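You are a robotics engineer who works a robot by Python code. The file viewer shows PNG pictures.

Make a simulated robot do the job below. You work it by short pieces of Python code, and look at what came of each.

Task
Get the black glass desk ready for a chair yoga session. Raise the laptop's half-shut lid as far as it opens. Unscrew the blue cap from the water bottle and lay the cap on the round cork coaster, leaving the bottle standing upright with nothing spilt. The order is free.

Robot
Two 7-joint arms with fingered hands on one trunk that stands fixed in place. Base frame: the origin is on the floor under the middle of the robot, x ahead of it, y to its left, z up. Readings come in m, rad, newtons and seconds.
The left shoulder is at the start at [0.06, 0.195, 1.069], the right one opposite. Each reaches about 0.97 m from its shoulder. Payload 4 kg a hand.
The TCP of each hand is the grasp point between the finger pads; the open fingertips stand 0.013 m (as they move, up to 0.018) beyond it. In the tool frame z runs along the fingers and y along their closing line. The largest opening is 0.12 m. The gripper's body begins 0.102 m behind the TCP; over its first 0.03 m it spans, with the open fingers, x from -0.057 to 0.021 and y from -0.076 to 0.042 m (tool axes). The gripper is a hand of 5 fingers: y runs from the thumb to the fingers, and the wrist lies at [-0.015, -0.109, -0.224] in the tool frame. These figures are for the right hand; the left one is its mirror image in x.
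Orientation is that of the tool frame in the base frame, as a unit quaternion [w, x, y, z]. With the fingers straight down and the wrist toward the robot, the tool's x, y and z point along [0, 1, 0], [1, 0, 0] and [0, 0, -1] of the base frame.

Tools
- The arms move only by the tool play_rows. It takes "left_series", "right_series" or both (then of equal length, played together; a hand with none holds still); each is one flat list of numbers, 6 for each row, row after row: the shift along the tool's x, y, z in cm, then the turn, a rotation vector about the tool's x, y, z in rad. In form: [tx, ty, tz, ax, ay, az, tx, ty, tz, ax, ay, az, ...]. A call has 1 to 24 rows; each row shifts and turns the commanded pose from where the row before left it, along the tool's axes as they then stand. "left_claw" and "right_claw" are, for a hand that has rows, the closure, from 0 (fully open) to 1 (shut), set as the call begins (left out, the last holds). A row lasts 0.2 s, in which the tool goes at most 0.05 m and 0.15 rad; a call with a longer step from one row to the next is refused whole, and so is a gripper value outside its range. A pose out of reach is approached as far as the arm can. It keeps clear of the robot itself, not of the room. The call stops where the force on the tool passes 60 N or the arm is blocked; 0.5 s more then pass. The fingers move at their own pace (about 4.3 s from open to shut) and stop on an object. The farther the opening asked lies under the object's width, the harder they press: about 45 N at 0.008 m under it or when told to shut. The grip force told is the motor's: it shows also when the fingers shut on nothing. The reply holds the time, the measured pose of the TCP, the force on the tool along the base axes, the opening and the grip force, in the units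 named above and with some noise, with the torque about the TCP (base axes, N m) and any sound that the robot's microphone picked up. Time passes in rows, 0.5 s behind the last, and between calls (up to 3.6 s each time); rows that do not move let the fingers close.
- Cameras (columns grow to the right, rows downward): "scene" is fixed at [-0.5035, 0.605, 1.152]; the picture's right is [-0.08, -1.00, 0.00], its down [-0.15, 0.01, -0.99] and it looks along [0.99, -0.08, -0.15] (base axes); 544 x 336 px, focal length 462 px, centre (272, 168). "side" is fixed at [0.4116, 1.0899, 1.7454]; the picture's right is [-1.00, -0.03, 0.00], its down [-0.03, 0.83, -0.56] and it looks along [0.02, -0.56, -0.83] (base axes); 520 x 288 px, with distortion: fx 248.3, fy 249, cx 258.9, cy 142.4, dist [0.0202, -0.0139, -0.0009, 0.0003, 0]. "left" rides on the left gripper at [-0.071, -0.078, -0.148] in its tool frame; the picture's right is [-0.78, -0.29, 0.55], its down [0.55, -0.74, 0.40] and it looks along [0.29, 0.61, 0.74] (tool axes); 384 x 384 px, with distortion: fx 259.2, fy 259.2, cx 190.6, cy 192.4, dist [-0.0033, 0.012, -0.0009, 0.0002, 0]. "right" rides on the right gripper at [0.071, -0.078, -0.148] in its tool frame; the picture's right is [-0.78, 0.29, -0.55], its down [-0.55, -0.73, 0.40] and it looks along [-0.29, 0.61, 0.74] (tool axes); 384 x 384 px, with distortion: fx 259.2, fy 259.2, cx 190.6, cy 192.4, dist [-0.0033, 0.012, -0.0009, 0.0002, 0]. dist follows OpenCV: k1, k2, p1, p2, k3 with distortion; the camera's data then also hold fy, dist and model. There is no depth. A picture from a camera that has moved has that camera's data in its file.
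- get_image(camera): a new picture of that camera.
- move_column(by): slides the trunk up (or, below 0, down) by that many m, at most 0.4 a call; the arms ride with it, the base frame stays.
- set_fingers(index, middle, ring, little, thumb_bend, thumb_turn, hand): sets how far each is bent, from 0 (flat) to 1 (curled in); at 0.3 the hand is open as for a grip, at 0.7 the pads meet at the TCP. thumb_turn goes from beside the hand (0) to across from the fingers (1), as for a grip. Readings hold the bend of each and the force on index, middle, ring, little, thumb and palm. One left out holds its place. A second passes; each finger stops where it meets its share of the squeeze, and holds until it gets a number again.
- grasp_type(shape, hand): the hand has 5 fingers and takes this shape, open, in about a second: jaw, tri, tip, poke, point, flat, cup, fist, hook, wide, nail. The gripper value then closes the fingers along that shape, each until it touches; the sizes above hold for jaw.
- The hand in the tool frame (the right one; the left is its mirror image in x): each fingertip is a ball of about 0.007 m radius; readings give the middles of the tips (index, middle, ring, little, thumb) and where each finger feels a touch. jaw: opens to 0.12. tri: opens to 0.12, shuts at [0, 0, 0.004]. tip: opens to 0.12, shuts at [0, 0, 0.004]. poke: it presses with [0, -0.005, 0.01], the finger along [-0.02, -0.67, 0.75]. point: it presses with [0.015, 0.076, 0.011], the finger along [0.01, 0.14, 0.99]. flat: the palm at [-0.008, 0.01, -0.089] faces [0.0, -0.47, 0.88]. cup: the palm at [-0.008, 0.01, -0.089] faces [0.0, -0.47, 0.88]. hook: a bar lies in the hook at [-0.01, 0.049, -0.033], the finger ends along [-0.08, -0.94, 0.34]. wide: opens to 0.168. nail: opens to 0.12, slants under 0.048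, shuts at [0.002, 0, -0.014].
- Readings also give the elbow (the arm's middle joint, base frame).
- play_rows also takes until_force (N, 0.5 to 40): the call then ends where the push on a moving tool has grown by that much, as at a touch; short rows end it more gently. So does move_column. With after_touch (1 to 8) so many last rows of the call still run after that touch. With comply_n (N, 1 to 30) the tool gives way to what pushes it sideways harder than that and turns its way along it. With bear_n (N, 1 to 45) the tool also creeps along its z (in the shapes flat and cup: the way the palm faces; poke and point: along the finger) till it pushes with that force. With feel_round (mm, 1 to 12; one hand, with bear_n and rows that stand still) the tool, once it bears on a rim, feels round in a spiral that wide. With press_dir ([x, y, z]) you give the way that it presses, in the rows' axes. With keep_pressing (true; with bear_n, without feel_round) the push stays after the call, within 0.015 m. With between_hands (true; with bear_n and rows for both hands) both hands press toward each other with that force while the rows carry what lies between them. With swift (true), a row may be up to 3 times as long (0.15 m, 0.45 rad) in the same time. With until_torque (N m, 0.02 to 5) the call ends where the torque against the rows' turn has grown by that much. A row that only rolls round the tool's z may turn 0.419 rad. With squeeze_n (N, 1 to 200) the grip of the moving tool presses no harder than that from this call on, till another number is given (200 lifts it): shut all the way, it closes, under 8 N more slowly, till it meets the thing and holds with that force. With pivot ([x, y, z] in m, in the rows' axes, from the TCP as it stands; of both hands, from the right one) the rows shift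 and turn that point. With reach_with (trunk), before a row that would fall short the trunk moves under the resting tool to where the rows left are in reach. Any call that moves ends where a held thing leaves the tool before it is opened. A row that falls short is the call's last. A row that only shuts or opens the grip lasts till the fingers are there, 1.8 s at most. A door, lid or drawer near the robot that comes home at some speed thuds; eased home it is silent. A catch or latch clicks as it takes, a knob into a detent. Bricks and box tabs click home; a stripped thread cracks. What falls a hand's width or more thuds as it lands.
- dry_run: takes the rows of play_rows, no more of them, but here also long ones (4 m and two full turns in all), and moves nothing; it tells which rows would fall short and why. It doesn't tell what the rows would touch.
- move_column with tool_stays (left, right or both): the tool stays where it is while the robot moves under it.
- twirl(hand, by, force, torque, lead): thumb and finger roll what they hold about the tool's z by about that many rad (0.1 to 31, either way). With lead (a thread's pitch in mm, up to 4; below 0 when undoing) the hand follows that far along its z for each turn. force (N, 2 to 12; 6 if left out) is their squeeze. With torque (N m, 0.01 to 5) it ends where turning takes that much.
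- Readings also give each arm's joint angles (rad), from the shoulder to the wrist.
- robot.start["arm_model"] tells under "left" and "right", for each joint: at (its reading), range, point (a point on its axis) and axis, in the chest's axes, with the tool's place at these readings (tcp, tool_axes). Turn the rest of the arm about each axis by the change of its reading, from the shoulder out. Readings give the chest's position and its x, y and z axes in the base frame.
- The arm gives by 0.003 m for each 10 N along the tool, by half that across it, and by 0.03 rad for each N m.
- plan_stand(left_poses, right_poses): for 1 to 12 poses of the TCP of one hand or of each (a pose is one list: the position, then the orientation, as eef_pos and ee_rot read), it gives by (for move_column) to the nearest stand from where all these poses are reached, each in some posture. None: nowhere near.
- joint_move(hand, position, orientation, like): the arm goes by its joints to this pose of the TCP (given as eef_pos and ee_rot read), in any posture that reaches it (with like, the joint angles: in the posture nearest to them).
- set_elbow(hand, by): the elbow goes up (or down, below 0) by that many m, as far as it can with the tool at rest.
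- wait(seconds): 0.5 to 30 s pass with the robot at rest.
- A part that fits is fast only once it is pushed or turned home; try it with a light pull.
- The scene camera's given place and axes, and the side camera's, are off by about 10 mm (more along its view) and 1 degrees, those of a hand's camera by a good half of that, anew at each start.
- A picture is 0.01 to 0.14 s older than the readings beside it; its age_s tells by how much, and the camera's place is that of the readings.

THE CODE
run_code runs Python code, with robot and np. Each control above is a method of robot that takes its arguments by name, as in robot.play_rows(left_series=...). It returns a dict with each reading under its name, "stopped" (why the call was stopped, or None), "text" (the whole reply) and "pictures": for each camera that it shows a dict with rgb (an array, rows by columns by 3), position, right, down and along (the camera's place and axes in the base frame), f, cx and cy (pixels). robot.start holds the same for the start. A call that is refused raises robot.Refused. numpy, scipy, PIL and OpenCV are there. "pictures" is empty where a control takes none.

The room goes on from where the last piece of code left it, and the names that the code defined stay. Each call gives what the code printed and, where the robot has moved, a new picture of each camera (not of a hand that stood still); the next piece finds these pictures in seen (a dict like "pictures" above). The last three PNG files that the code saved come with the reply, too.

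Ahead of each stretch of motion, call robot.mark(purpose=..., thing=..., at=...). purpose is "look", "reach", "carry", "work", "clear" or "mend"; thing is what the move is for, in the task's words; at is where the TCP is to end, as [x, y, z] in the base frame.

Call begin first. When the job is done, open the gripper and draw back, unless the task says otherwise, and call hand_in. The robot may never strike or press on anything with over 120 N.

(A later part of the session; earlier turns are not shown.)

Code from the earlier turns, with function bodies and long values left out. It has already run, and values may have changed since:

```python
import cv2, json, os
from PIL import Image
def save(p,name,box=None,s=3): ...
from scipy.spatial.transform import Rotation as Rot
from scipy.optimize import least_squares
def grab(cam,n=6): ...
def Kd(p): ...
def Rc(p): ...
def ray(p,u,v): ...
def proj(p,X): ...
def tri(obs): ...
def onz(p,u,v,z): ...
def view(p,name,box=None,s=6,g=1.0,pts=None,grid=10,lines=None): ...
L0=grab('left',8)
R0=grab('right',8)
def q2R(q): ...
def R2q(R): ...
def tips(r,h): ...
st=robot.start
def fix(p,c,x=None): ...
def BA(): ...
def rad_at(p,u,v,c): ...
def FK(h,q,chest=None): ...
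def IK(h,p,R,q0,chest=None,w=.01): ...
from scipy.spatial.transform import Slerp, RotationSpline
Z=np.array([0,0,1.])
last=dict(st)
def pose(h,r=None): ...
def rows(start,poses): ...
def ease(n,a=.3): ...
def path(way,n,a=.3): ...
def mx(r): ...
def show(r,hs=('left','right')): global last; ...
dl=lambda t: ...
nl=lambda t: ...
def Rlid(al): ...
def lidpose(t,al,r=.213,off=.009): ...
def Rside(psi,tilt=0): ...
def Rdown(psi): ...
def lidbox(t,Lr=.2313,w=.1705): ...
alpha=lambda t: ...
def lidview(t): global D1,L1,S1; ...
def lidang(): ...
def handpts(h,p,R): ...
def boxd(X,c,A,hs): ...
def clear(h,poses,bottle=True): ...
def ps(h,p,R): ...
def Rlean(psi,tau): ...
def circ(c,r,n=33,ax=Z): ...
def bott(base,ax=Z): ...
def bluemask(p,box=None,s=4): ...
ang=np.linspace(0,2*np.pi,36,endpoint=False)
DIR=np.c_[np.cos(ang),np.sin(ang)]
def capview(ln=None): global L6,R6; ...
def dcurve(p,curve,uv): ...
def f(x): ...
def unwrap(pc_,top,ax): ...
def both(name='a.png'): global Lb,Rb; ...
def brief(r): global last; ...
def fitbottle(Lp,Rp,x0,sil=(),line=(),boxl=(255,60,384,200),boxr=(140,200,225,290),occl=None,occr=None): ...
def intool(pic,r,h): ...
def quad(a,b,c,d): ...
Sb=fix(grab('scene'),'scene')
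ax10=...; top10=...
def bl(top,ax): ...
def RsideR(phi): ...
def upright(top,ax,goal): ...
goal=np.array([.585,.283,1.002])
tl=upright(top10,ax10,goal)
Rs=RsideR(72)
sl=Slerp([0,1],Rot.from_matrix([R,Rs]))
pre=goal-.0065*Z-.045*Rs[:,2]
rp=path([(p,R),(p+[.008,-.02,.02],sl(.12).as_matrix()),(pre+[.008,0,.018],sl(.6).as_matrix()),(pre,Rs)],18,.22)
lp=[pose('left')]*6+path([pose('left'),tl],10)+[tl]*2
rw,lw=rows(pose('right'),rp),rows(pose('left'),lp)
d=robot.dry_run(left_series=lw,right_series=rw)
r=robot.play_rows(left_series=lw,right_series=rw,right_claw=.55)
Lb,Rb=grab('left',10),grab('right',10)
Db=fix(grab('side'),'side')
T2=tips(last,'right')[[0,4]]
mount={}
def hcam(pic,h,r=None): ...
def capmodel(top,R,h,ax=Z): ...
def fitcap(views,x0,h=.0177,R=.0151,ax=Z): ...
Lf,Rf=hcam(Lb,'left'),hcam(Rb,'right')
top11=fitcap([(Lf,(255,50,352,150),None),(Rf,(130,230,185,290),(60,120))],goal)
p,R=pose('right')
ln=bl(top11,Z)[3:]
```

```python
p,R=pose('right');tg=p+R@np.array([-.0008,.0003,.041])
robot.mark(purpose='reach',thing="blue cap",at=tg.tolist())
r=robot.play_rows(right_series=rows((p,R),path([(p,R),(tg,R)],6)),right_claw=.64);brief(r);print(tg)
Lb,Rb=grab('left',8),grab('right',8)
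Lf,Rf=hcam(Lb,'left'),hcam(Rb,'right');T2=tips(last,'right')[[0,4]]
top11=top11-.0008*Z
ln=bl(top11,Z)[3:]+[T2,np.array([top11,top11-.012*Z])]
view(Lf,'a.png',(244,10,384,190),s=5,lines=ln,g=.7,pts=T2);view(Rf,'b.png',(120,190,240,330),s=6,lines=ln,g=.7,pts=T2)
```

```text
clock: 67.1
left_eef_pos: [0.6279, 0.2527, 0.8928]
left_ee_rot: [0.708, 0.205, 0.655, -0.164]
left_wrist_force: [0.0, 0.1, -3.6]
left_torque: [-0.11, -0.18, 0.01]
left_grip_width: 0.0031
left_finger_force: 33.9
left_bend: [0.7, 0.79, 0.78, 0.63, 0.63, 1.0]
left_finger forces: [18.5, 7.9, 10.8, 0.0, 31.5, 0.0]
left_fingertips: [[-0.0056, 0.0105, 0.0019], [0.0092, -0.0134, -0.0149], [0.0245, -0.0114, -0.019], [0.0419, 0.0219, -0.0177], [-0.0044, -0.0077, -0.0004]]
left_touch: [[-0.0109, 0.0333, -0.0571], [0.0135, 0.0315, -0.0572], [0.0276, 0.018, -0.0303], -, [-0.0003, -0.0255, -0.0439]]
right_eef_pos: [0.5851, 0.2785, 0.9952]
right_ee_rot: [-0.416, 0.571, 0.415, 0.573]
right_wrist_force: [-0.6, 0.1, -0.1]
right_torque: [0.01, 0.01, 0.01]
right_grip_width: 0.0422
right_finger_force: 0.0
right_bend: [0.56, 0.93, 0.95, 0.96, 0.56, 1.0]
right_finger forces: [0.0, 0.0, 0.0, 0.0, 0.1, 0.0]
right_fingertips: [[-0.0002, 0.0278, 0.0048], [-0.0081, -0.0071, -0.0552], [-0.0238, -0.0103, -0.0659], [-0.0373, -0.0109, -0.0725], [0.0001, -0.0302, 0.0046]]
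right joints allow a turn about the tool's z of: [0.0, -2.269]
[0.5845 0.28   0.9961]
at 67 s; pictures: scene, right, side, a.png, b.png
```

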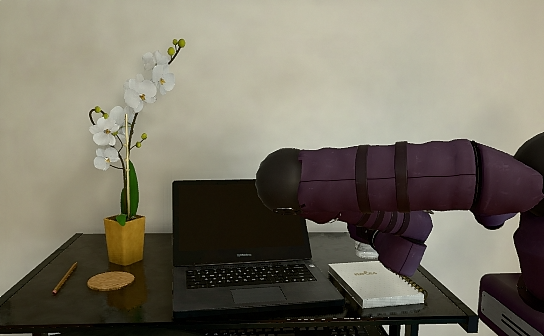

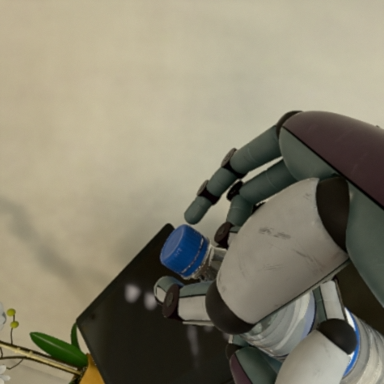

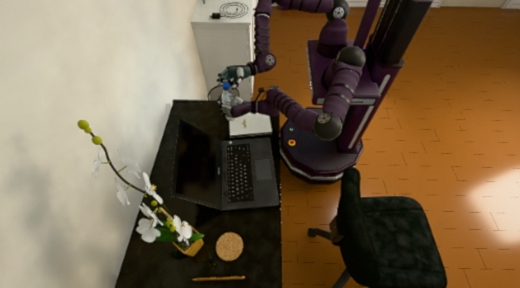

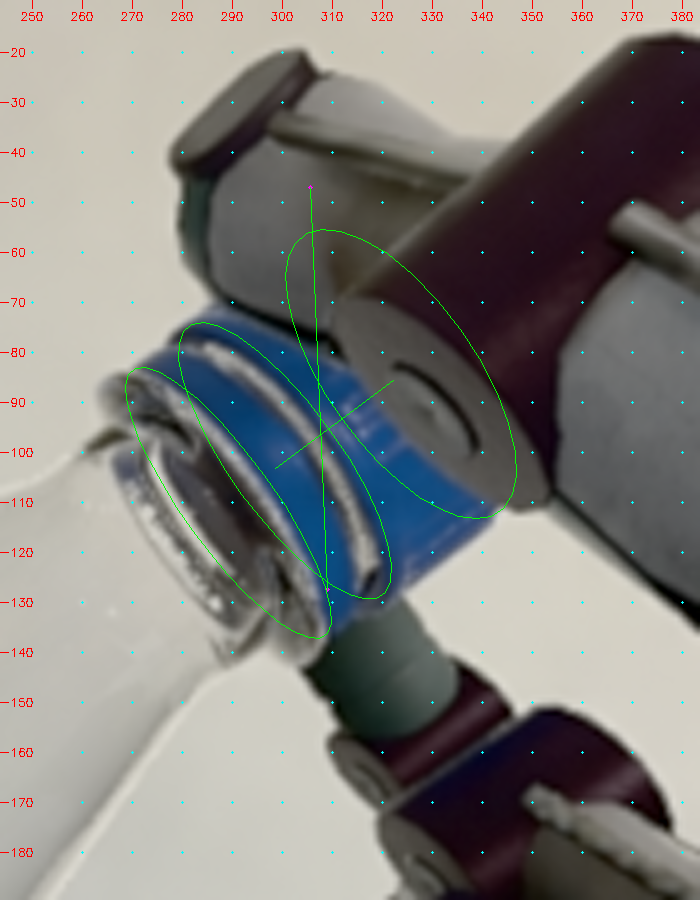

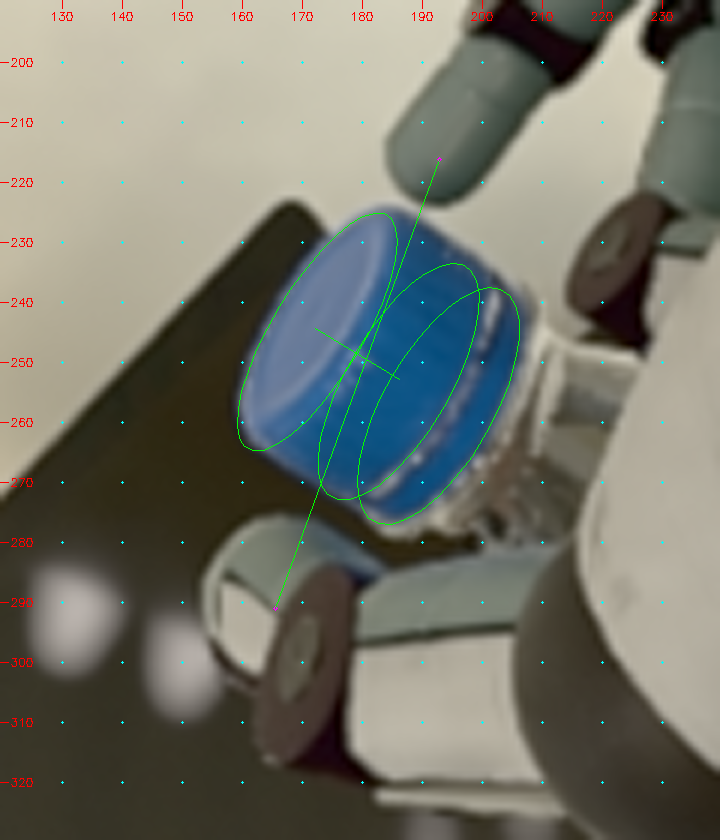

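```python
def short(r):
    global last
    last={**last,**{k:v for k,v in r.items() if k!='pictures'}}
    print('R',r['right_eef_pos'],'F',r['right_wrist_force'],'T',r['right_torque'],'w',r['right_grip_width'],r['right_finger forces'],np.array(r['right_fingertips'])[[0,4]].tolist(),r.get('right_touch'))
    print('L','F',r['left_wrist_force'],'T',r['left_torque'],r['left_finger forces'],r['stopped'],[l for l in r['text'].split('\n') if 'sound' in l or 'heard' in l])
robot.mark(purpose='work',thing="blue cap",at=tg.tolist())
r=robot.play_rows(right_series=[.06,0,.1,0,0,0]+[0.]*6*4,right_claw=1.0,squeeze_n=45);short(r)
La,Ra2=grab('left'),grab('right')
if r['stopped'] is None and .017<r['right_grip_width']<.035 and r['right_finger forces'][0]>20:
    rw=[]
    for a in (.03,.06,.07,.05): rw+=[a/6.283*.27,0,0,a,0,0]
    r=robot.play_rows(right_series=rw,pivot=[0,0,.0035],until_torque=1.1);short(r)
Lb,Rb=grab('left'),grab('right');quad(La,Ra2,Lb,Rb)
```

```text
R [0.5839, 0.2812, 0.9958] F [-2.5, 1.6, -0.4] T [0.0, 0.03, -0.03] w 0.0281 [31.3, 0.0, 0.0, 0.0, 33.6, 0.1] [[-0.0015, 0.0259, 0.0031], [0.0014, -0.0121, 0.0023]] [[-0.0016, 0.0238, 0.0031], None, None, None, [0.0008, -0.0076, 0.0024]]
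L F [1.9, -0.5, -3.4] T [0.03, -0.04, 0.04] [17.9, 6.1, 9.5, 0.0, 32.3, 0.0] None []
R [0.5847, 0.2813, 0.9959] F [-1.5, 2.5, 1.2] T [0.01, 0.05, -0.17] w 0.0285 [28.8, 0.1, 0.1, 0.0, 33.9, 0.0] [[-0.0018, 0.0255, 0.002], [0.0011, -0.0121, 0.0028]] [[-0.0009, 0.0219, 0.0006], None, None, None, [0.0013, -0.0078, 0.0008]]
L F [1.5, -1.9, -4.5] T [0.08, -0.09, 0.18] [17.7, 6.3, 9.8, 0.0, 33.5, 0.0] None []
at 70 s; pictures: scene, right, side, a.png
```

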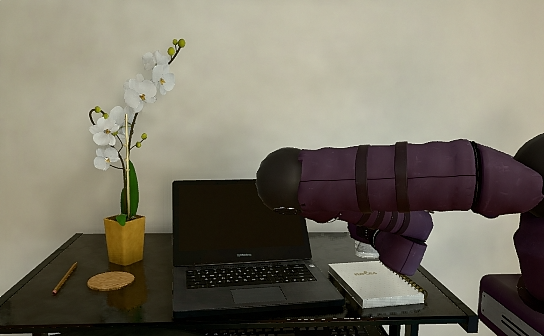

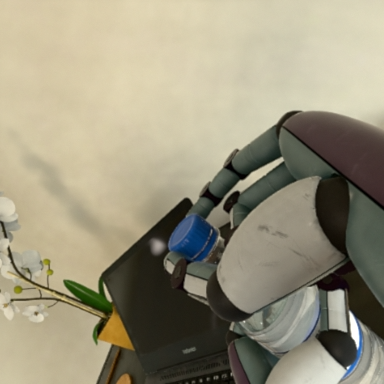

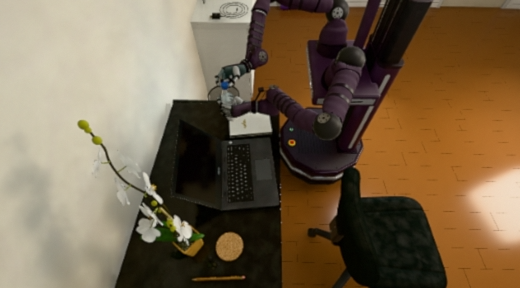

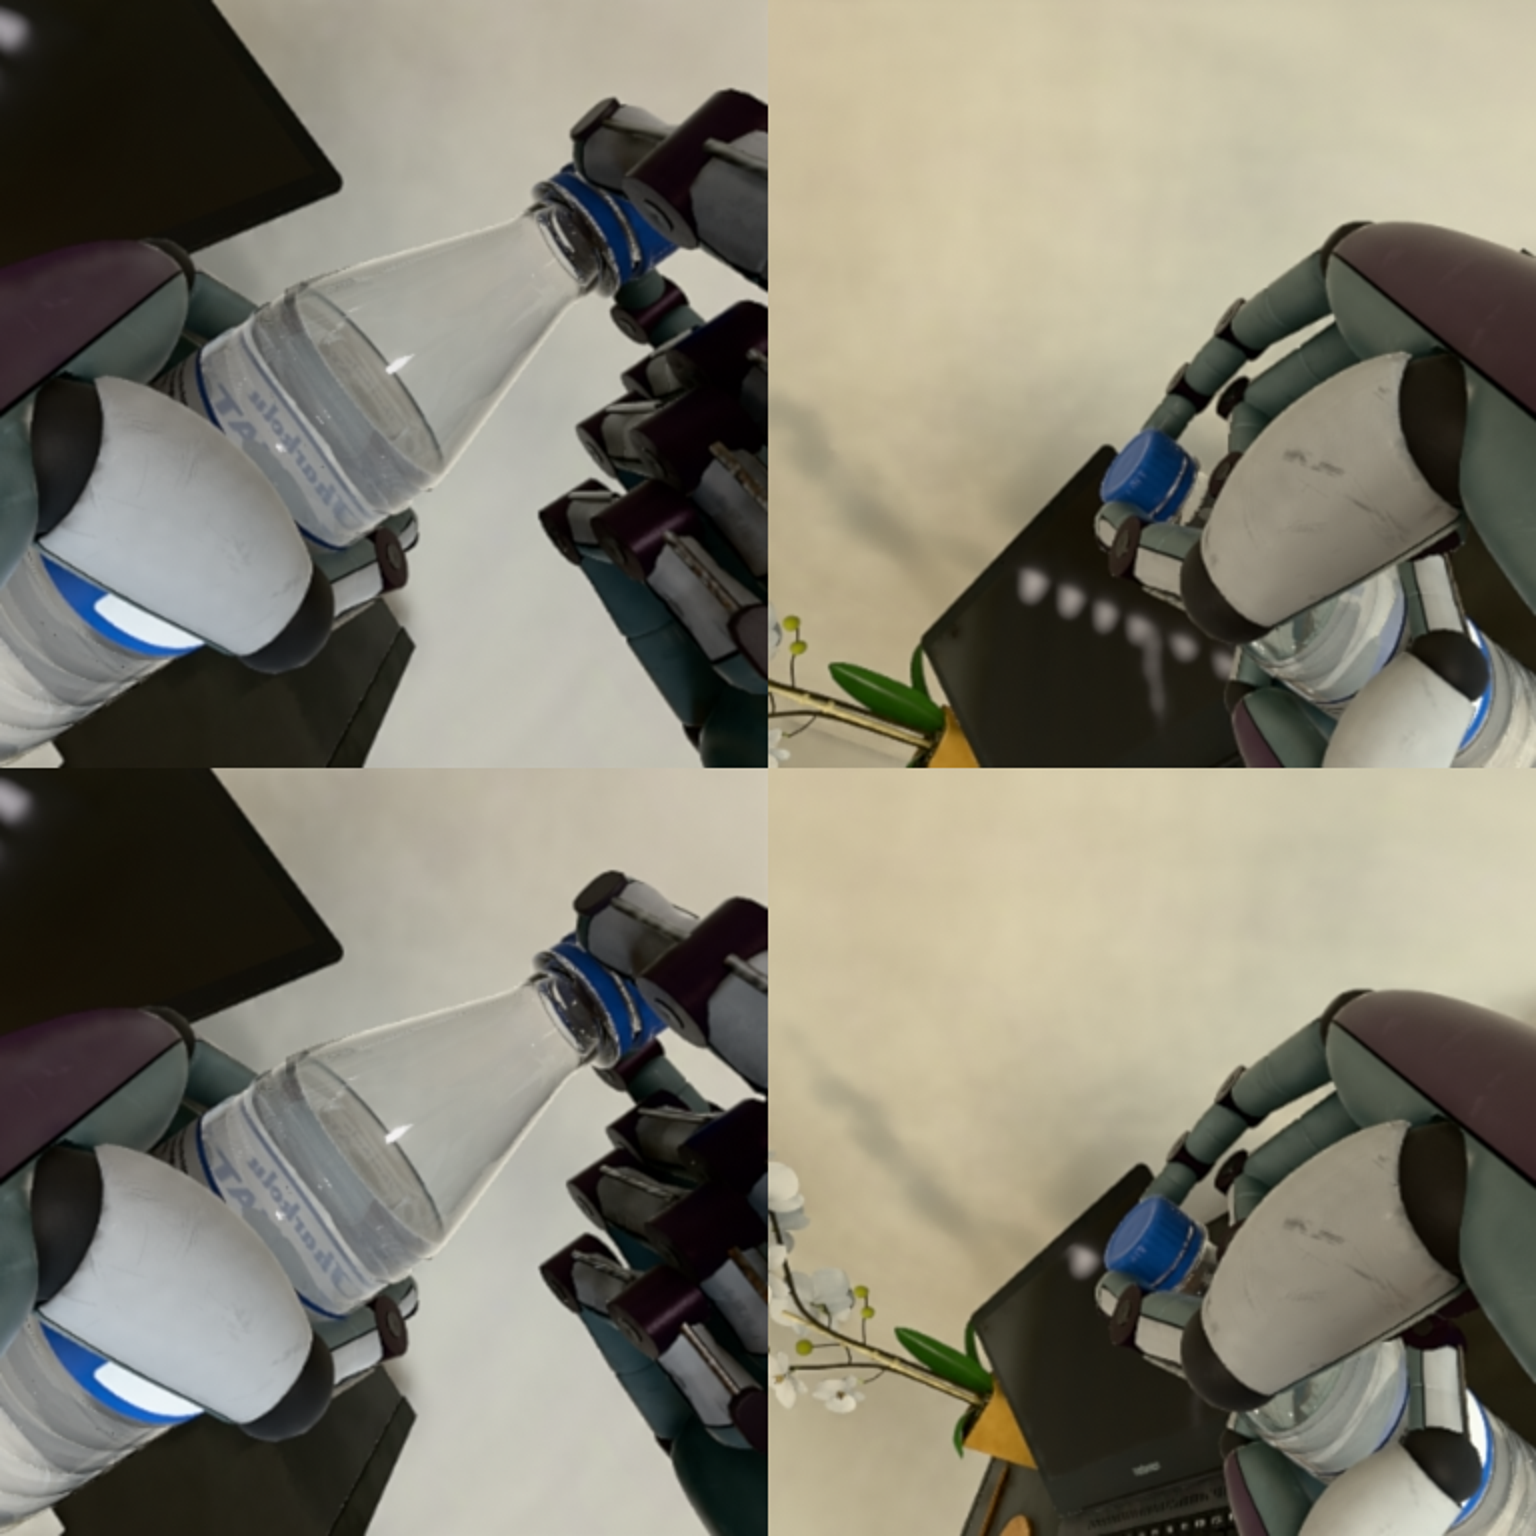

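```python
La,Ra2=Lb,Rb
rw=[]
for a in (.04,.08,.1,.1,.1,.1,.1,.08,.04): rw+=[a/6.283*.27,0,0,a,0,0]
print(robot.dry_run(right_series=rw)['text'].split('\n')[0])
r=robot.play_rows(right_series=rw,pivot=[0,.004,.003],until_torque=.6,squeeze_n=33);short(r)
Lb,Rb=grab('left'),grab('right');quad(La,Ra2,Lb,Rb)
```

```text
every row is in reach
R [0.5839, 0.282, 0.9969] F [-3.9, 6.3, 1.2] T [-0.06, 0.02, -0.32] w 0.008 [24.1, 22.4, 0.1, 0.0, 30.0, 0.0] [[0.0009, 0.005, 0.0013], [0.0005, -0.006, 0.0007]] [[0.0008, 0.0114, -0.0073], [-0.0095, 0.0107, -0.0343], None, None, [-0.0005, -0.0091, -0.0109]]
L F [2.9, -7.3, -5.0] T [0.65, 0.02, 0.53] [11.8, 11.6, 12.2, 0.3, 38.4, 2.5] None []
at 73 s; pictures: scene, right, side, a.png
```

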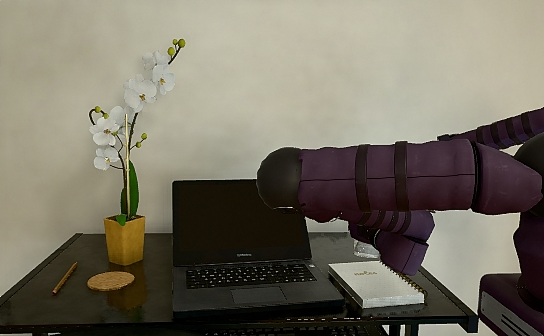

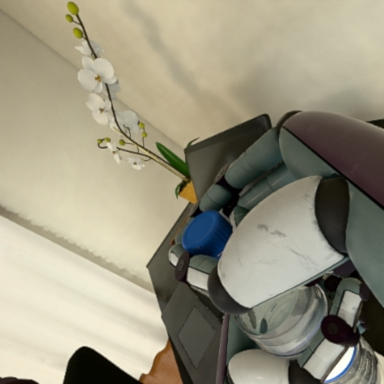

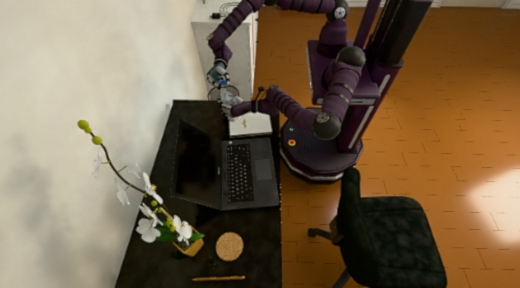

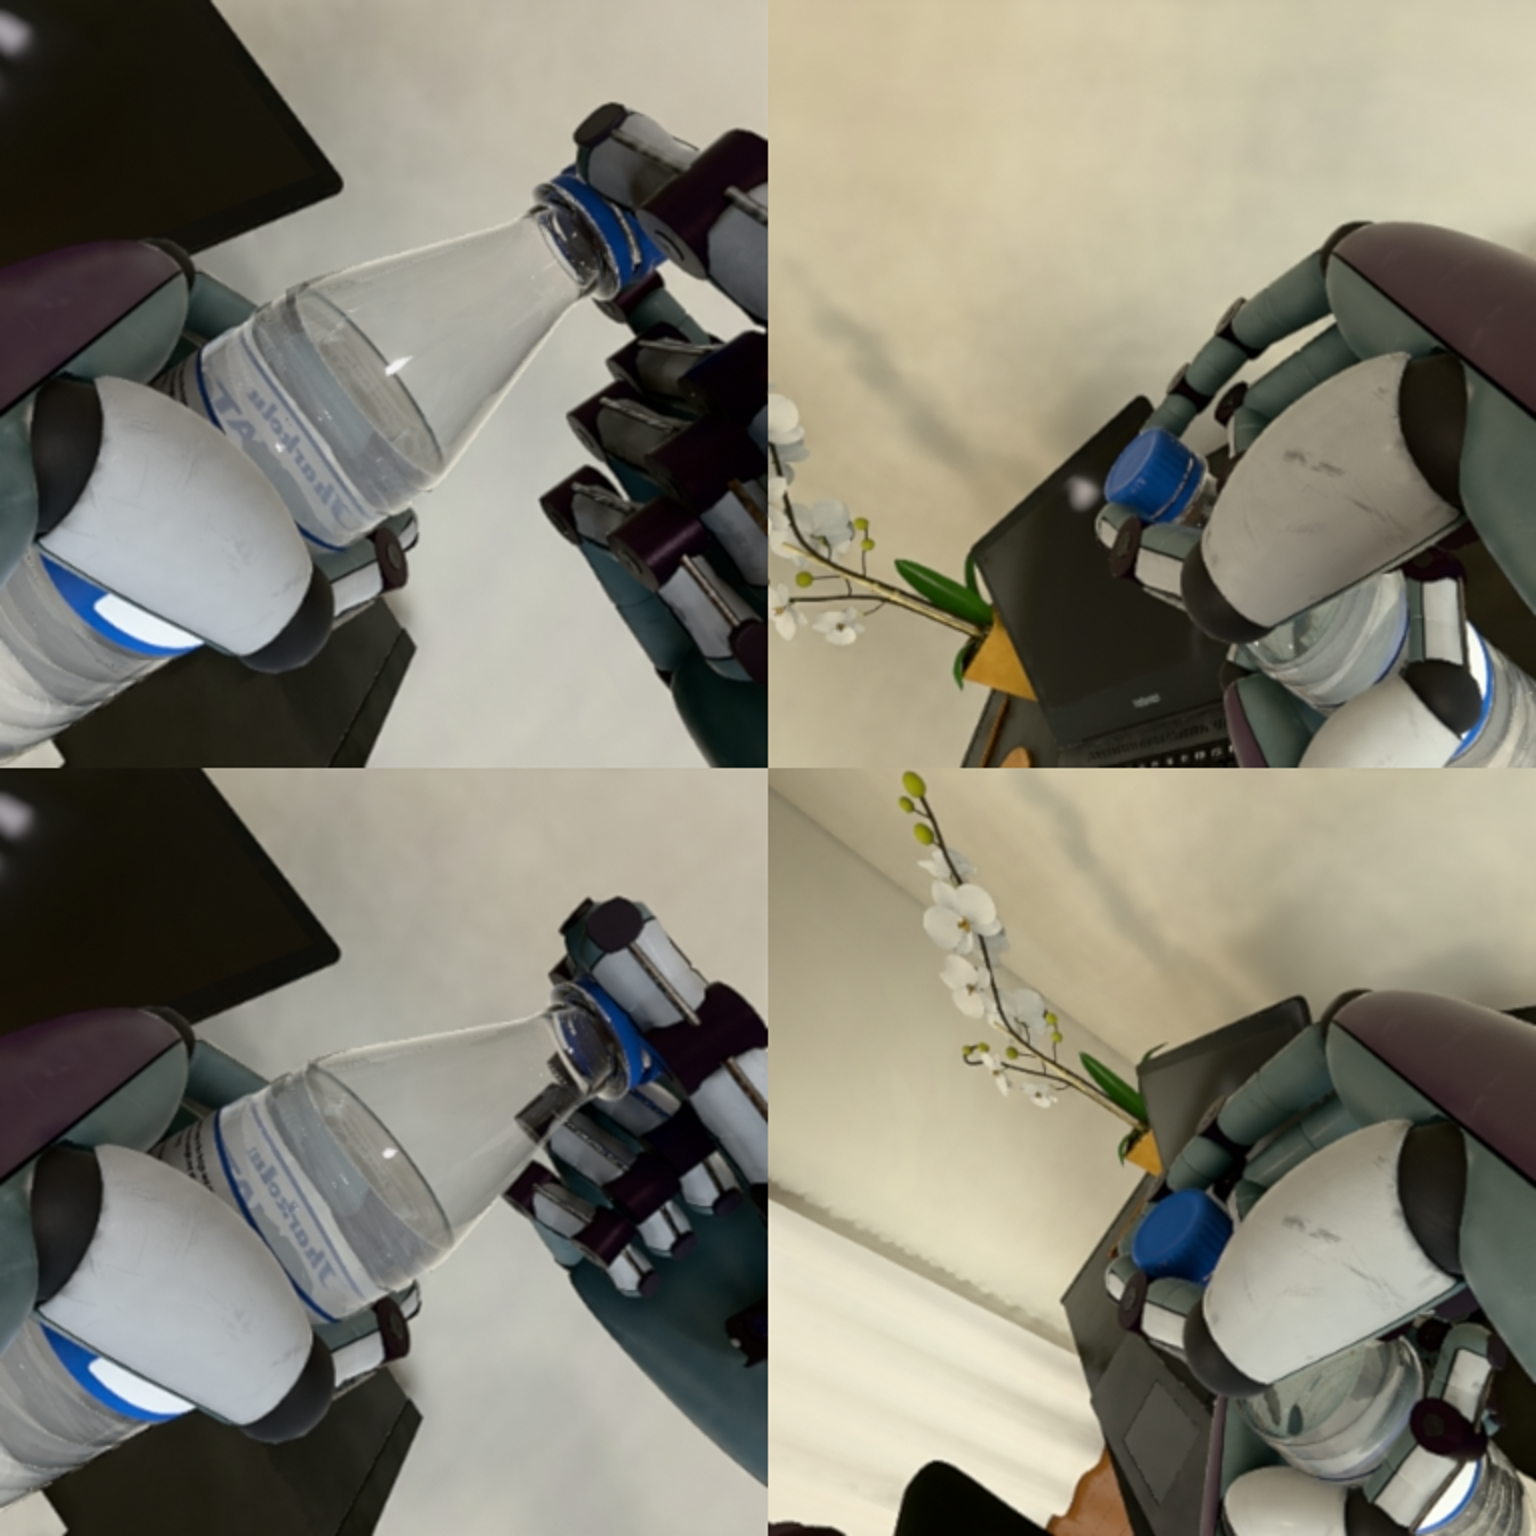

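```python
print(last['right_bend'],last['right_fingertips'],last['left_touch'])
robot.mark(purpose='mend',thing="blue cap",at=(pose('right')[0]+.016*pose('right')[1][:,2]).tolist())
rw=[]
for a in (.2,.4,.4,.4,.2,0,0): rw+=[0,0,a,0,0,0]
r=robot.play_rows(right_series=rw);brief(r)
La,Ra2=Lb,Rb
Lb,Rb=grab('left'),grab('right');quad(La,Ra2,Lb,Rb)
```

```text
[0.71, 1.0, 1.0, 1.0, 0.67, 1.0] [[0.0009, 0.005, 0.0013], [-0.0084, -0.0047, -0.073], [-0.0234, -0.006, -0.0779], [-0.037, -0.0075, -0.0841], [0.0005, -0.006, 0.0007]] [[-0.0109, 0.0333, -0.056], [0.017, 0.032, -0.0514], [0.0266, 0.0313, -0.0582], None, [-0.0018, -0.0276, -0.0449]]
clock: 74.1
left_eef_pos: [0.6271, 0.2538, 0.8926]
left_ee_rot: [0.71, 0.203, 0.656, -0.159]
left_wrist_force: [-2.2, 1.9, -6.8]
left_mean force: [-1.43, 1.09, -6.33]
left_torque: [-0.02, -0.3, 0.33]
left_grip_width: 0.0018
left_finger_force: 28.7
left_bend: [0.7, 0.79, 0.79, 0.63, 0.62, 1.0]
left_finger forces: [14.8, 0.0, 10.7, 0.0, 32.2, 0.0]
left_fingertips: [[-0.0069, 0.0086, 0.0012], [0.008, -0.0153, -0.0163], [0.0239, -0.0125, -0.0207], [0.0419, 0.0219, -0.0177], [-0.0035, -0.0077, -0.0011]]
left_touch: [[-0.0113, 0.0316, -0.0566], -, [0.0265, 0.0304, -0.0566], -, [-0.0026, -0.0272, -0.0464]]
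right_eef_pos: [0.5806, 0.2906, 0.995]
right_ee_rot: [-0.625, 0.324, 0.635, 0.319]
right_wrist_force: [1.9, -2.3, 2.1]
right_mean force: [1.34, -1.18, 2.02]
right_torque: [-0.33, -0.18, -0.29]
right_grip_width: 0.0081
right_finger_force: 33.4
right_bend: [0.71, 1.0, 1.0, 1.0, 0.67, 1.0]
right_finger forces: [21.6, 29.7, 0.0, 0.0, 31.7, 0.0]
right_fingertips: [[0.0017, 0.0047, 0.001], [-0.0076, -0.0039, -0.0749], [-0.0234, -0.006, -0.0779], [-0.037, -0.0075, -0.0841], [0.0004, -0.0067, 0.0006]]
right_touch: [[0.0021, 0.0113, -0.0079], [-0.0091, 0.0086, -0.0339], -, -, [-0.0002, -0.0093, -0.0106]]
right joints allow a turn about the tool's z of: [1.571, -1.047]
at 74 s; pictures: scene, right, left, side, a.png
```

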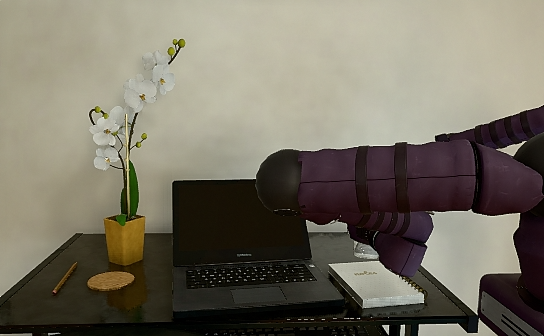

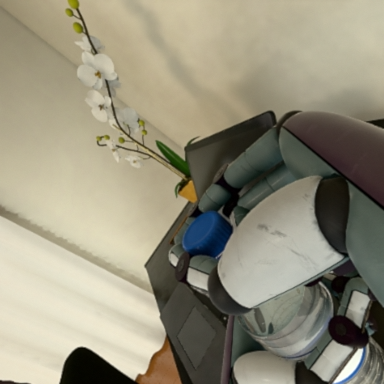

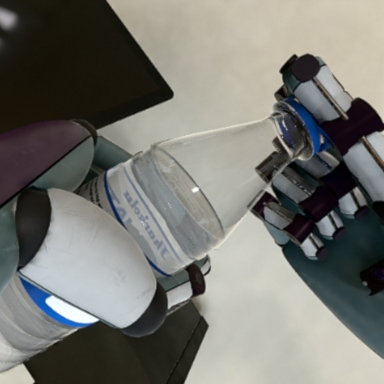

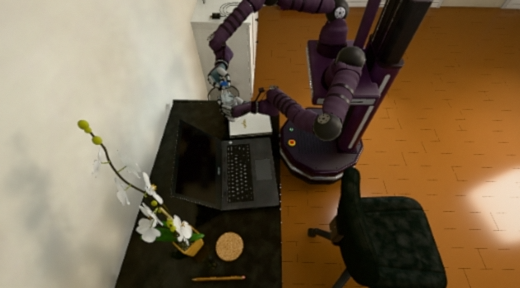

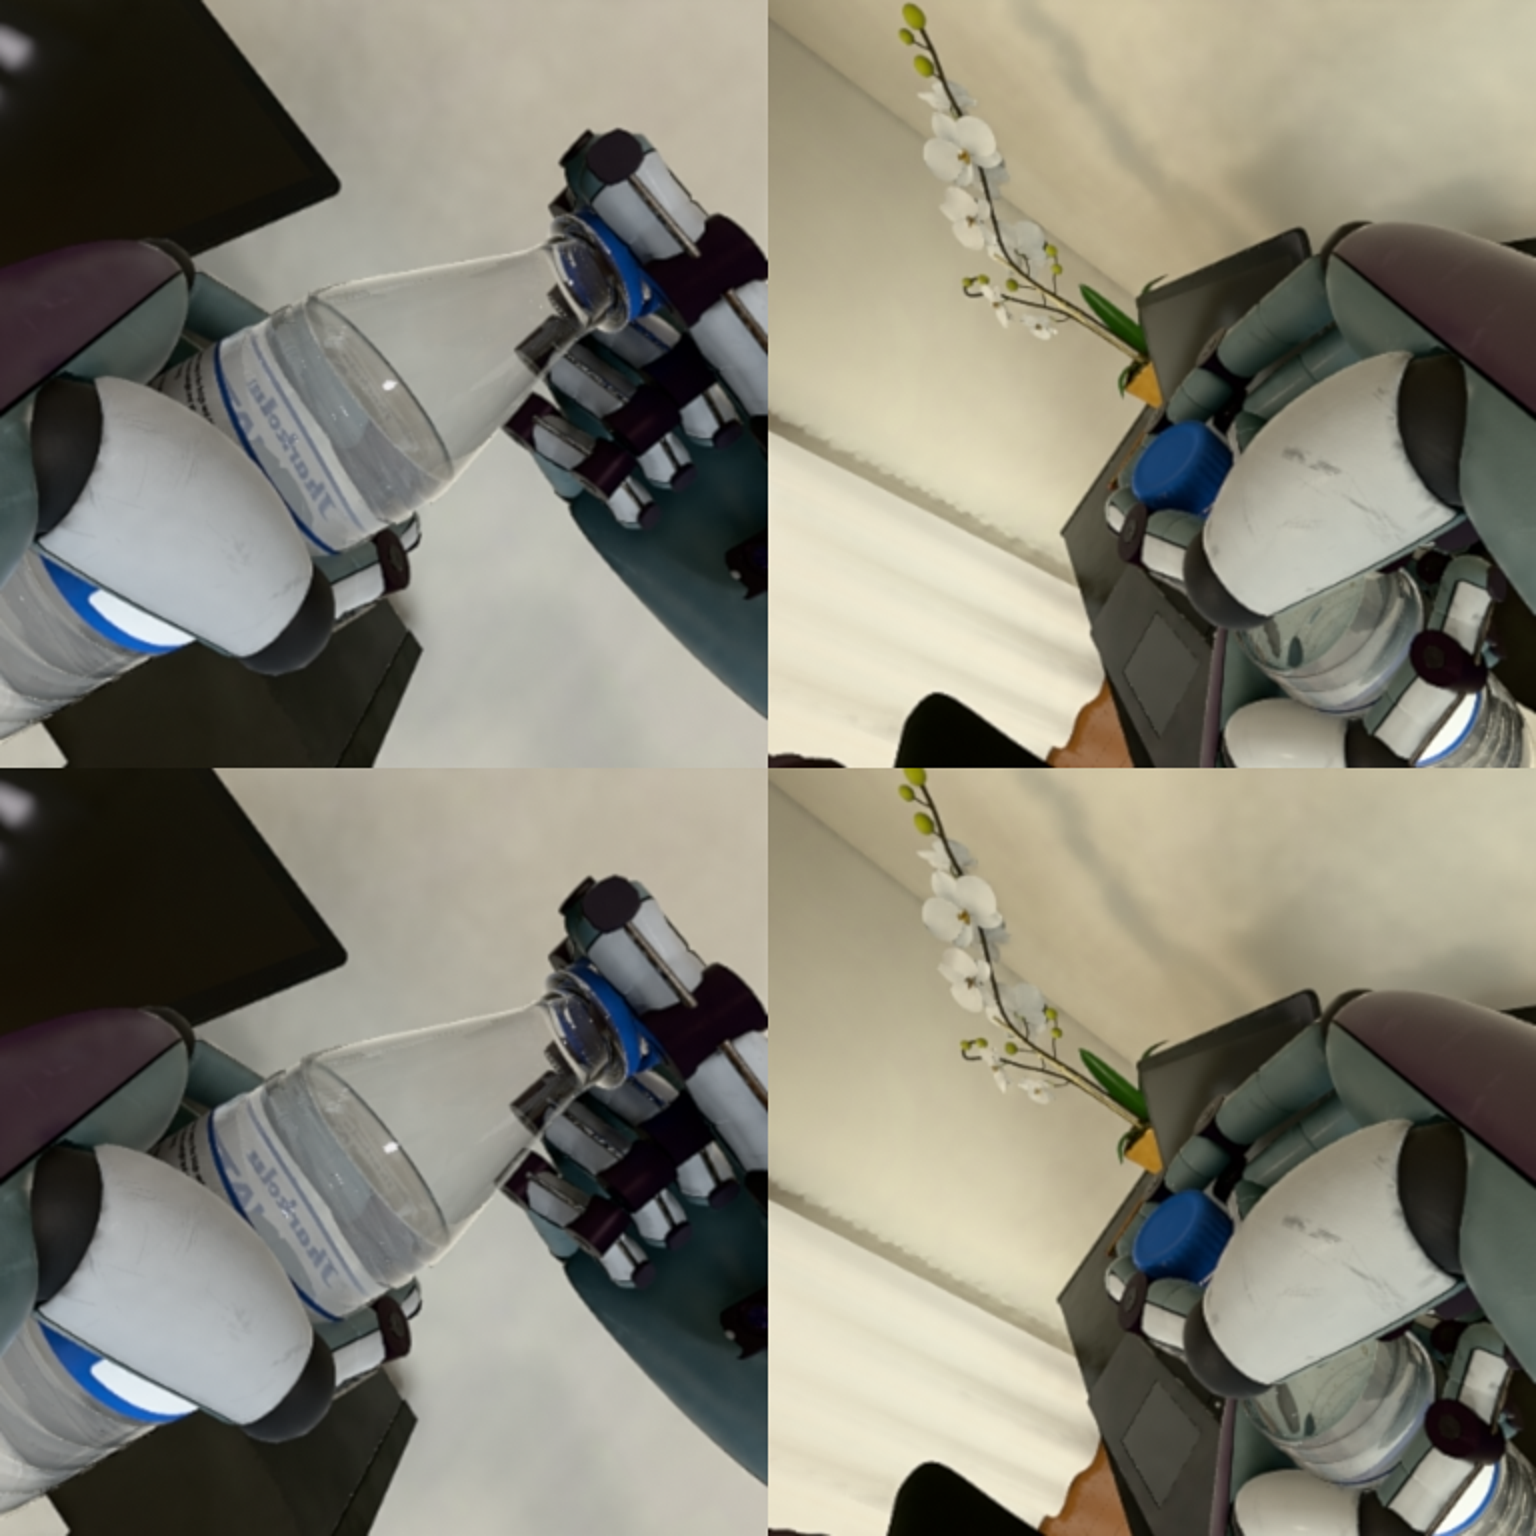

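```python
Lb,Rb=grab('left',10),grab('right',10)
Lf,Rf=hcam(Lb,'left'),hcam(Rb,'right')
p,R=pose('right');tc=p+np.array([t for t in last['right_touch'] if t is not None])@R.T
pl,Rl=pose('left');mid=pl+Rl@np.array([0,.003,-.0535])
c=p+R@np.array([0,.003,-.02]);ax=(c-mid)/np.linalg.norm(c-mid);print(c,ax,R.T@ax,tc)
top=c+.007*ax;ln=bl(top,ax)
view(Lf,'a.png',(224,30,384,220),s=5,lines=ln[3:],g=.55,pts=tc);view(Rf,'b.png',(150,180,260,290),s=7,lines=ln[3:],g=.55,pts=tc);view(Lf,'c.png',s=2,lines=ln,g=.7,grid=0)
```

```text
[0.5948 0.2762 0.9953] [ 0.1176 -0.0638  0.991 ] [ 0.989   0.0579 -0.1363] [[0.5944 0.2909 0.9972]
 [0.6075 0.2681 0.9864]
 [0.5793 0.2766 0.995 ]]
at 74 s; pictures: a.png, b.png, c.png
```

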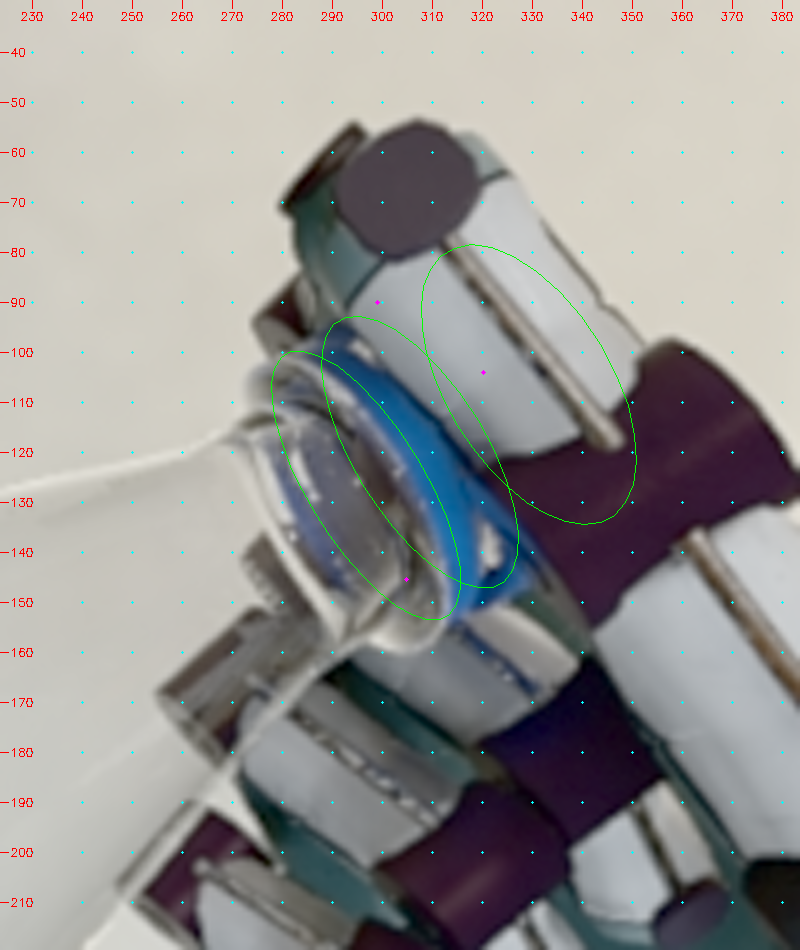

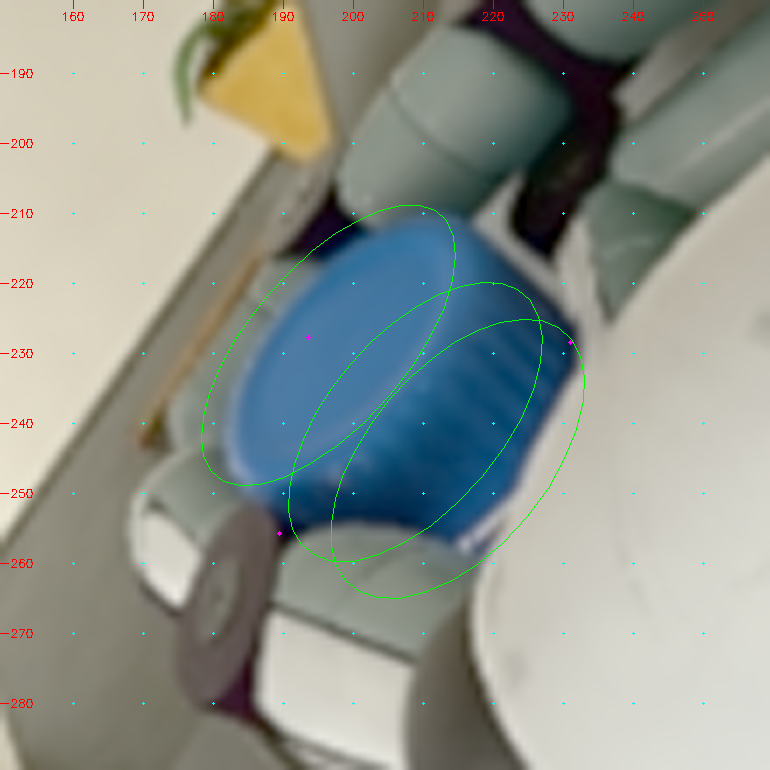

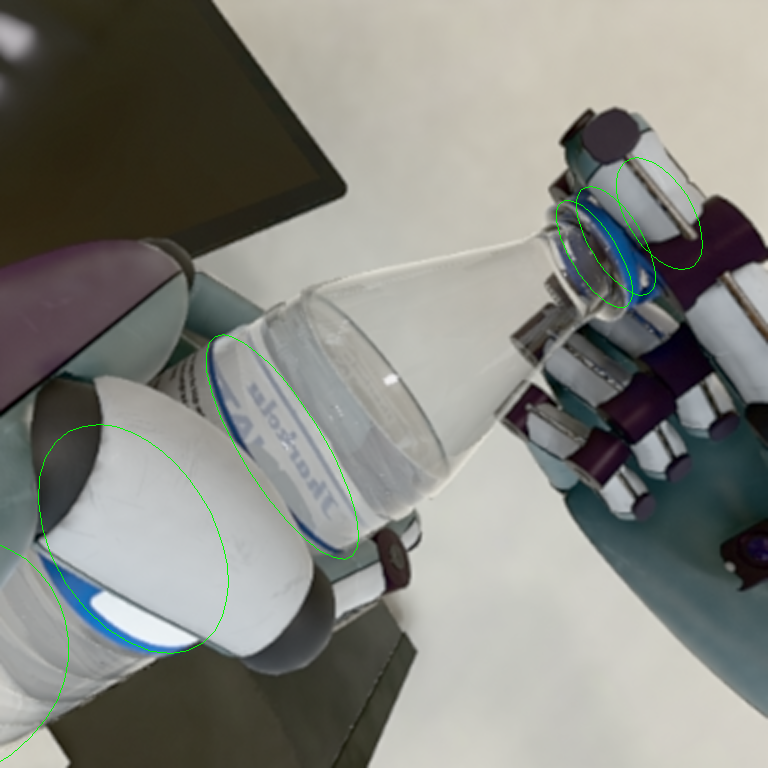

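```python
def about(h,c,ax,angs,lead=0):
    p,R=pose(h);out=[]
    for a in np.cumsum(angs):
        Q=Rot.from_rotvec(ax*a).as_matrix();out.append((c+Q@(p-c)+ax*lead*a/(2*np.pi),Q@R))
    return out
ax=np.array([.105,-.06,1]);ax/=np.linalg.norm(ax)
rw=[0.]*12+rows(pose('right'),about('right',c,ax,[.03,.05,.05,.03],.0027))
d=robot.dry_run(right_series=rw);print(d['text'].split('\n')[0])
robot.mark(purpose='work',thing="blue cap",at=list(last['right_eef_pos']))
if d['text'].startswith('every row is in reach'):
    r=robot.play_rows(right_series=rw,squeeze_n=45);short(r)
La,Ra2=Lb,Rb
Lb,Rb=grab('left'),grab('right');quad(La,Ra2,Lb,Rb)
```

```text
every row is in reach
R [0.5774, 0.2881, 0.9951] F [2.8, -1.6, 3.6] T [-0.33, -0.33, -0.53] w 0.0059 [28.2, 45.8, 0.0, 0.0, 49.1, 0.0] [[0.0006, 0.004, 0.0011], [0.0015, -0.0063, 0.0007]] [[0.0011, 0.0101, -0.0084], [-0.0086, 0.007, -0.0352], None, None, [0.0009, -0.01, -0.0128]]
L F [-2.6, 1.4, -7.4] T [-0.04, -0.25, 0.5] [15.4, 0.0, 0.1, 0.0, 32.5, 0.1] None []
at 76 s; pictures: scene, right, side, a.png
```

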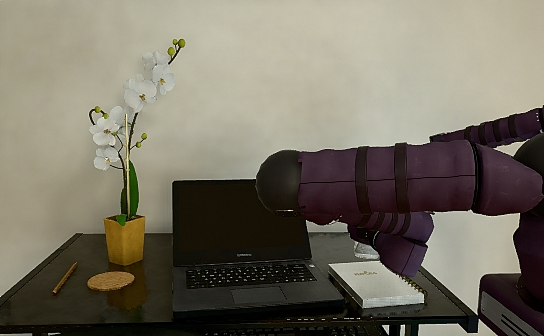

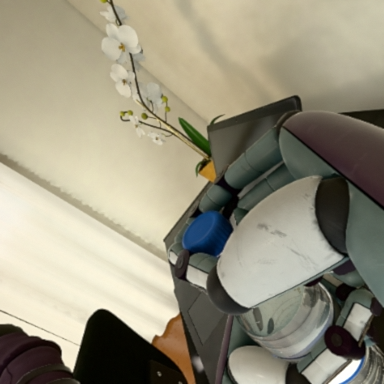

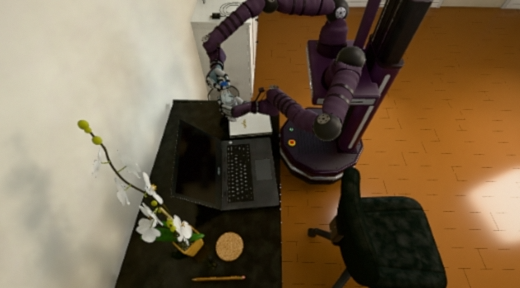

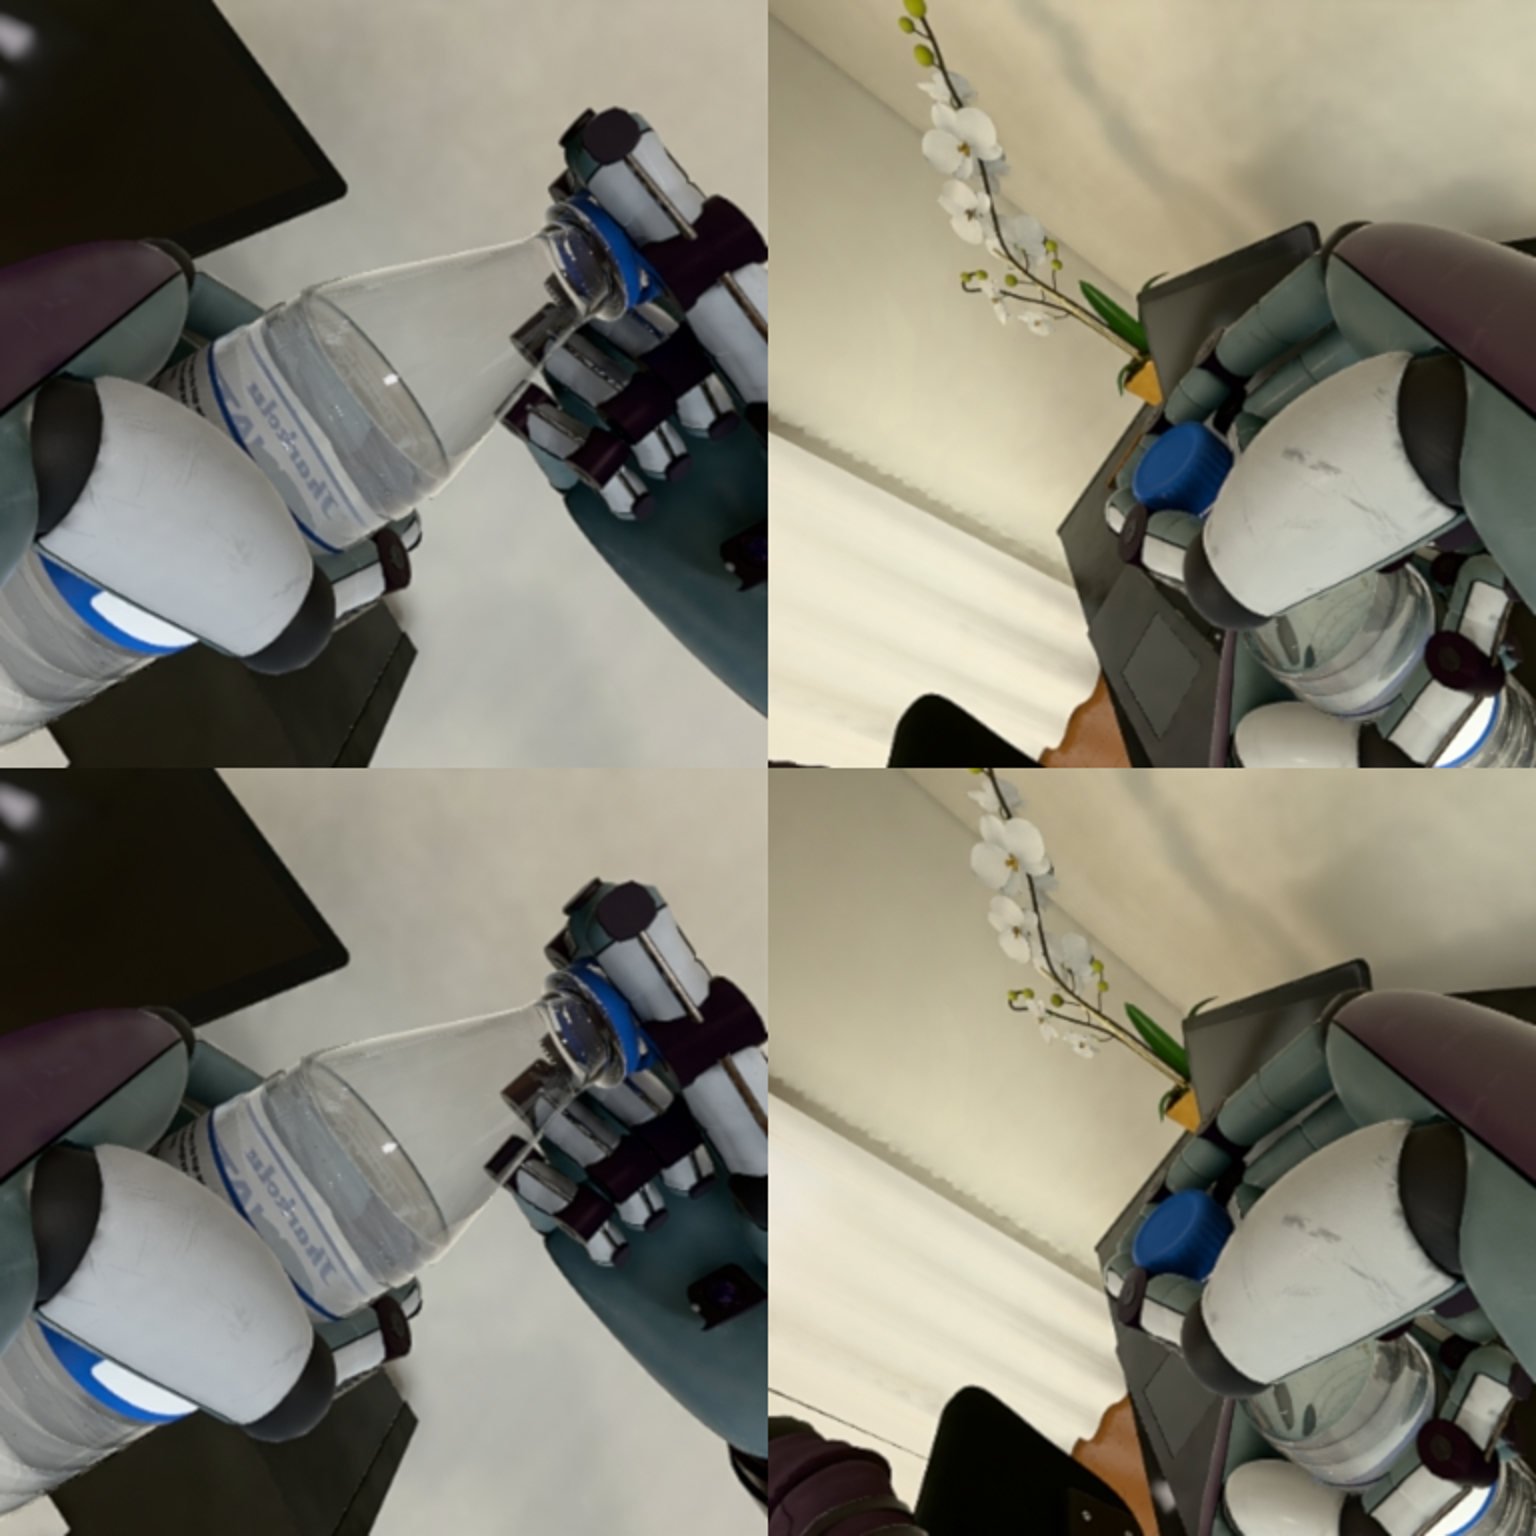

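```python
Rp0=Ra2;Rp1=grab('right',16);Lp1=grab('left',16)
lp=about('left',c,ax,[-.02,-.04,-.02])
robot.mark(purpose='work',thing="water bottle",at=lp[-1][0].tolist())
r=robot.play_rows(left_series=rows(pose('left'),lp));short(r);print(r['left_touch'],r['left_bend'])
Rp2=grab('right',16);Lp2=grab('left',16)
def ribs(ps,box,s=9,name='a.png'):
    out=[]
    for p in ps:
        g=np.asarray(p['rgb'],np.float32)[box[1]:box[3],box[0]:box[2]];l=g.mean(2)
        hp=(l-cv2.GaussianBlur(l,(0,0),2))*14+128
        out.append(np.vstack([cv2.resize(g*1.5,None,fx=s,fy=s,interpolation=cv2.INTER_CUBIC),np.repeat(cv2.resize(hp,None,fx=s,fy=s,interpolation=cv2.INTER_CUBIC)[...,None],3,2)]))
    Image.fromarray(np.clip(np.hstack(out),0,255).astype(np.uint8)).save(name)
ribs([Rp0,Rp1,Rp2],(176,205,236,265))
ribs([Lp1,Lp2],(265,85,345,165),s=7,name='b.png')
print(sorted(os.listdir('pics'))[-10:],len(os.listdir('pics')))
```

```text
R [0.5775, 0.2882, 0.9952] F [1.8, -0.8, 3.7] T [-0.36, -0.35, -0.71] w 0.006 [28.2, 46.6, 0.0, 0.1, 49.6, 0.0] [[0.0017, 0.0038, 0.0005], [0.0015, -0.0063, 0.0007]] [[0.0011, 0.0108, -0.0077], [-0.0089, 0.0083, -0.035], None, None, [0.0008, -0.0096, -0.012]]
L F [-1.6, 1.9, -9.0] T [-0.15, -0.28, 0.7] [16.3, 0.0, 0.0, 0.1, 32.6, 0.4] None []
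[[-0.0115, 0.0321, -0.058], None, None, None, [-0.0024, -0.0273, -0.0465]] [0.7, 0.79, 0.79, 0.63, 0.62, 1.0]
['772_left.json', '772_left.png', '773_left.json', '773_left.png', '774_left.json', '774_left.png', '775_left.json', '775_left.png', '776_left.json', '776_left.png'] 1440
at 77 s; pictures: scene, left, side, a.png, b.png
```

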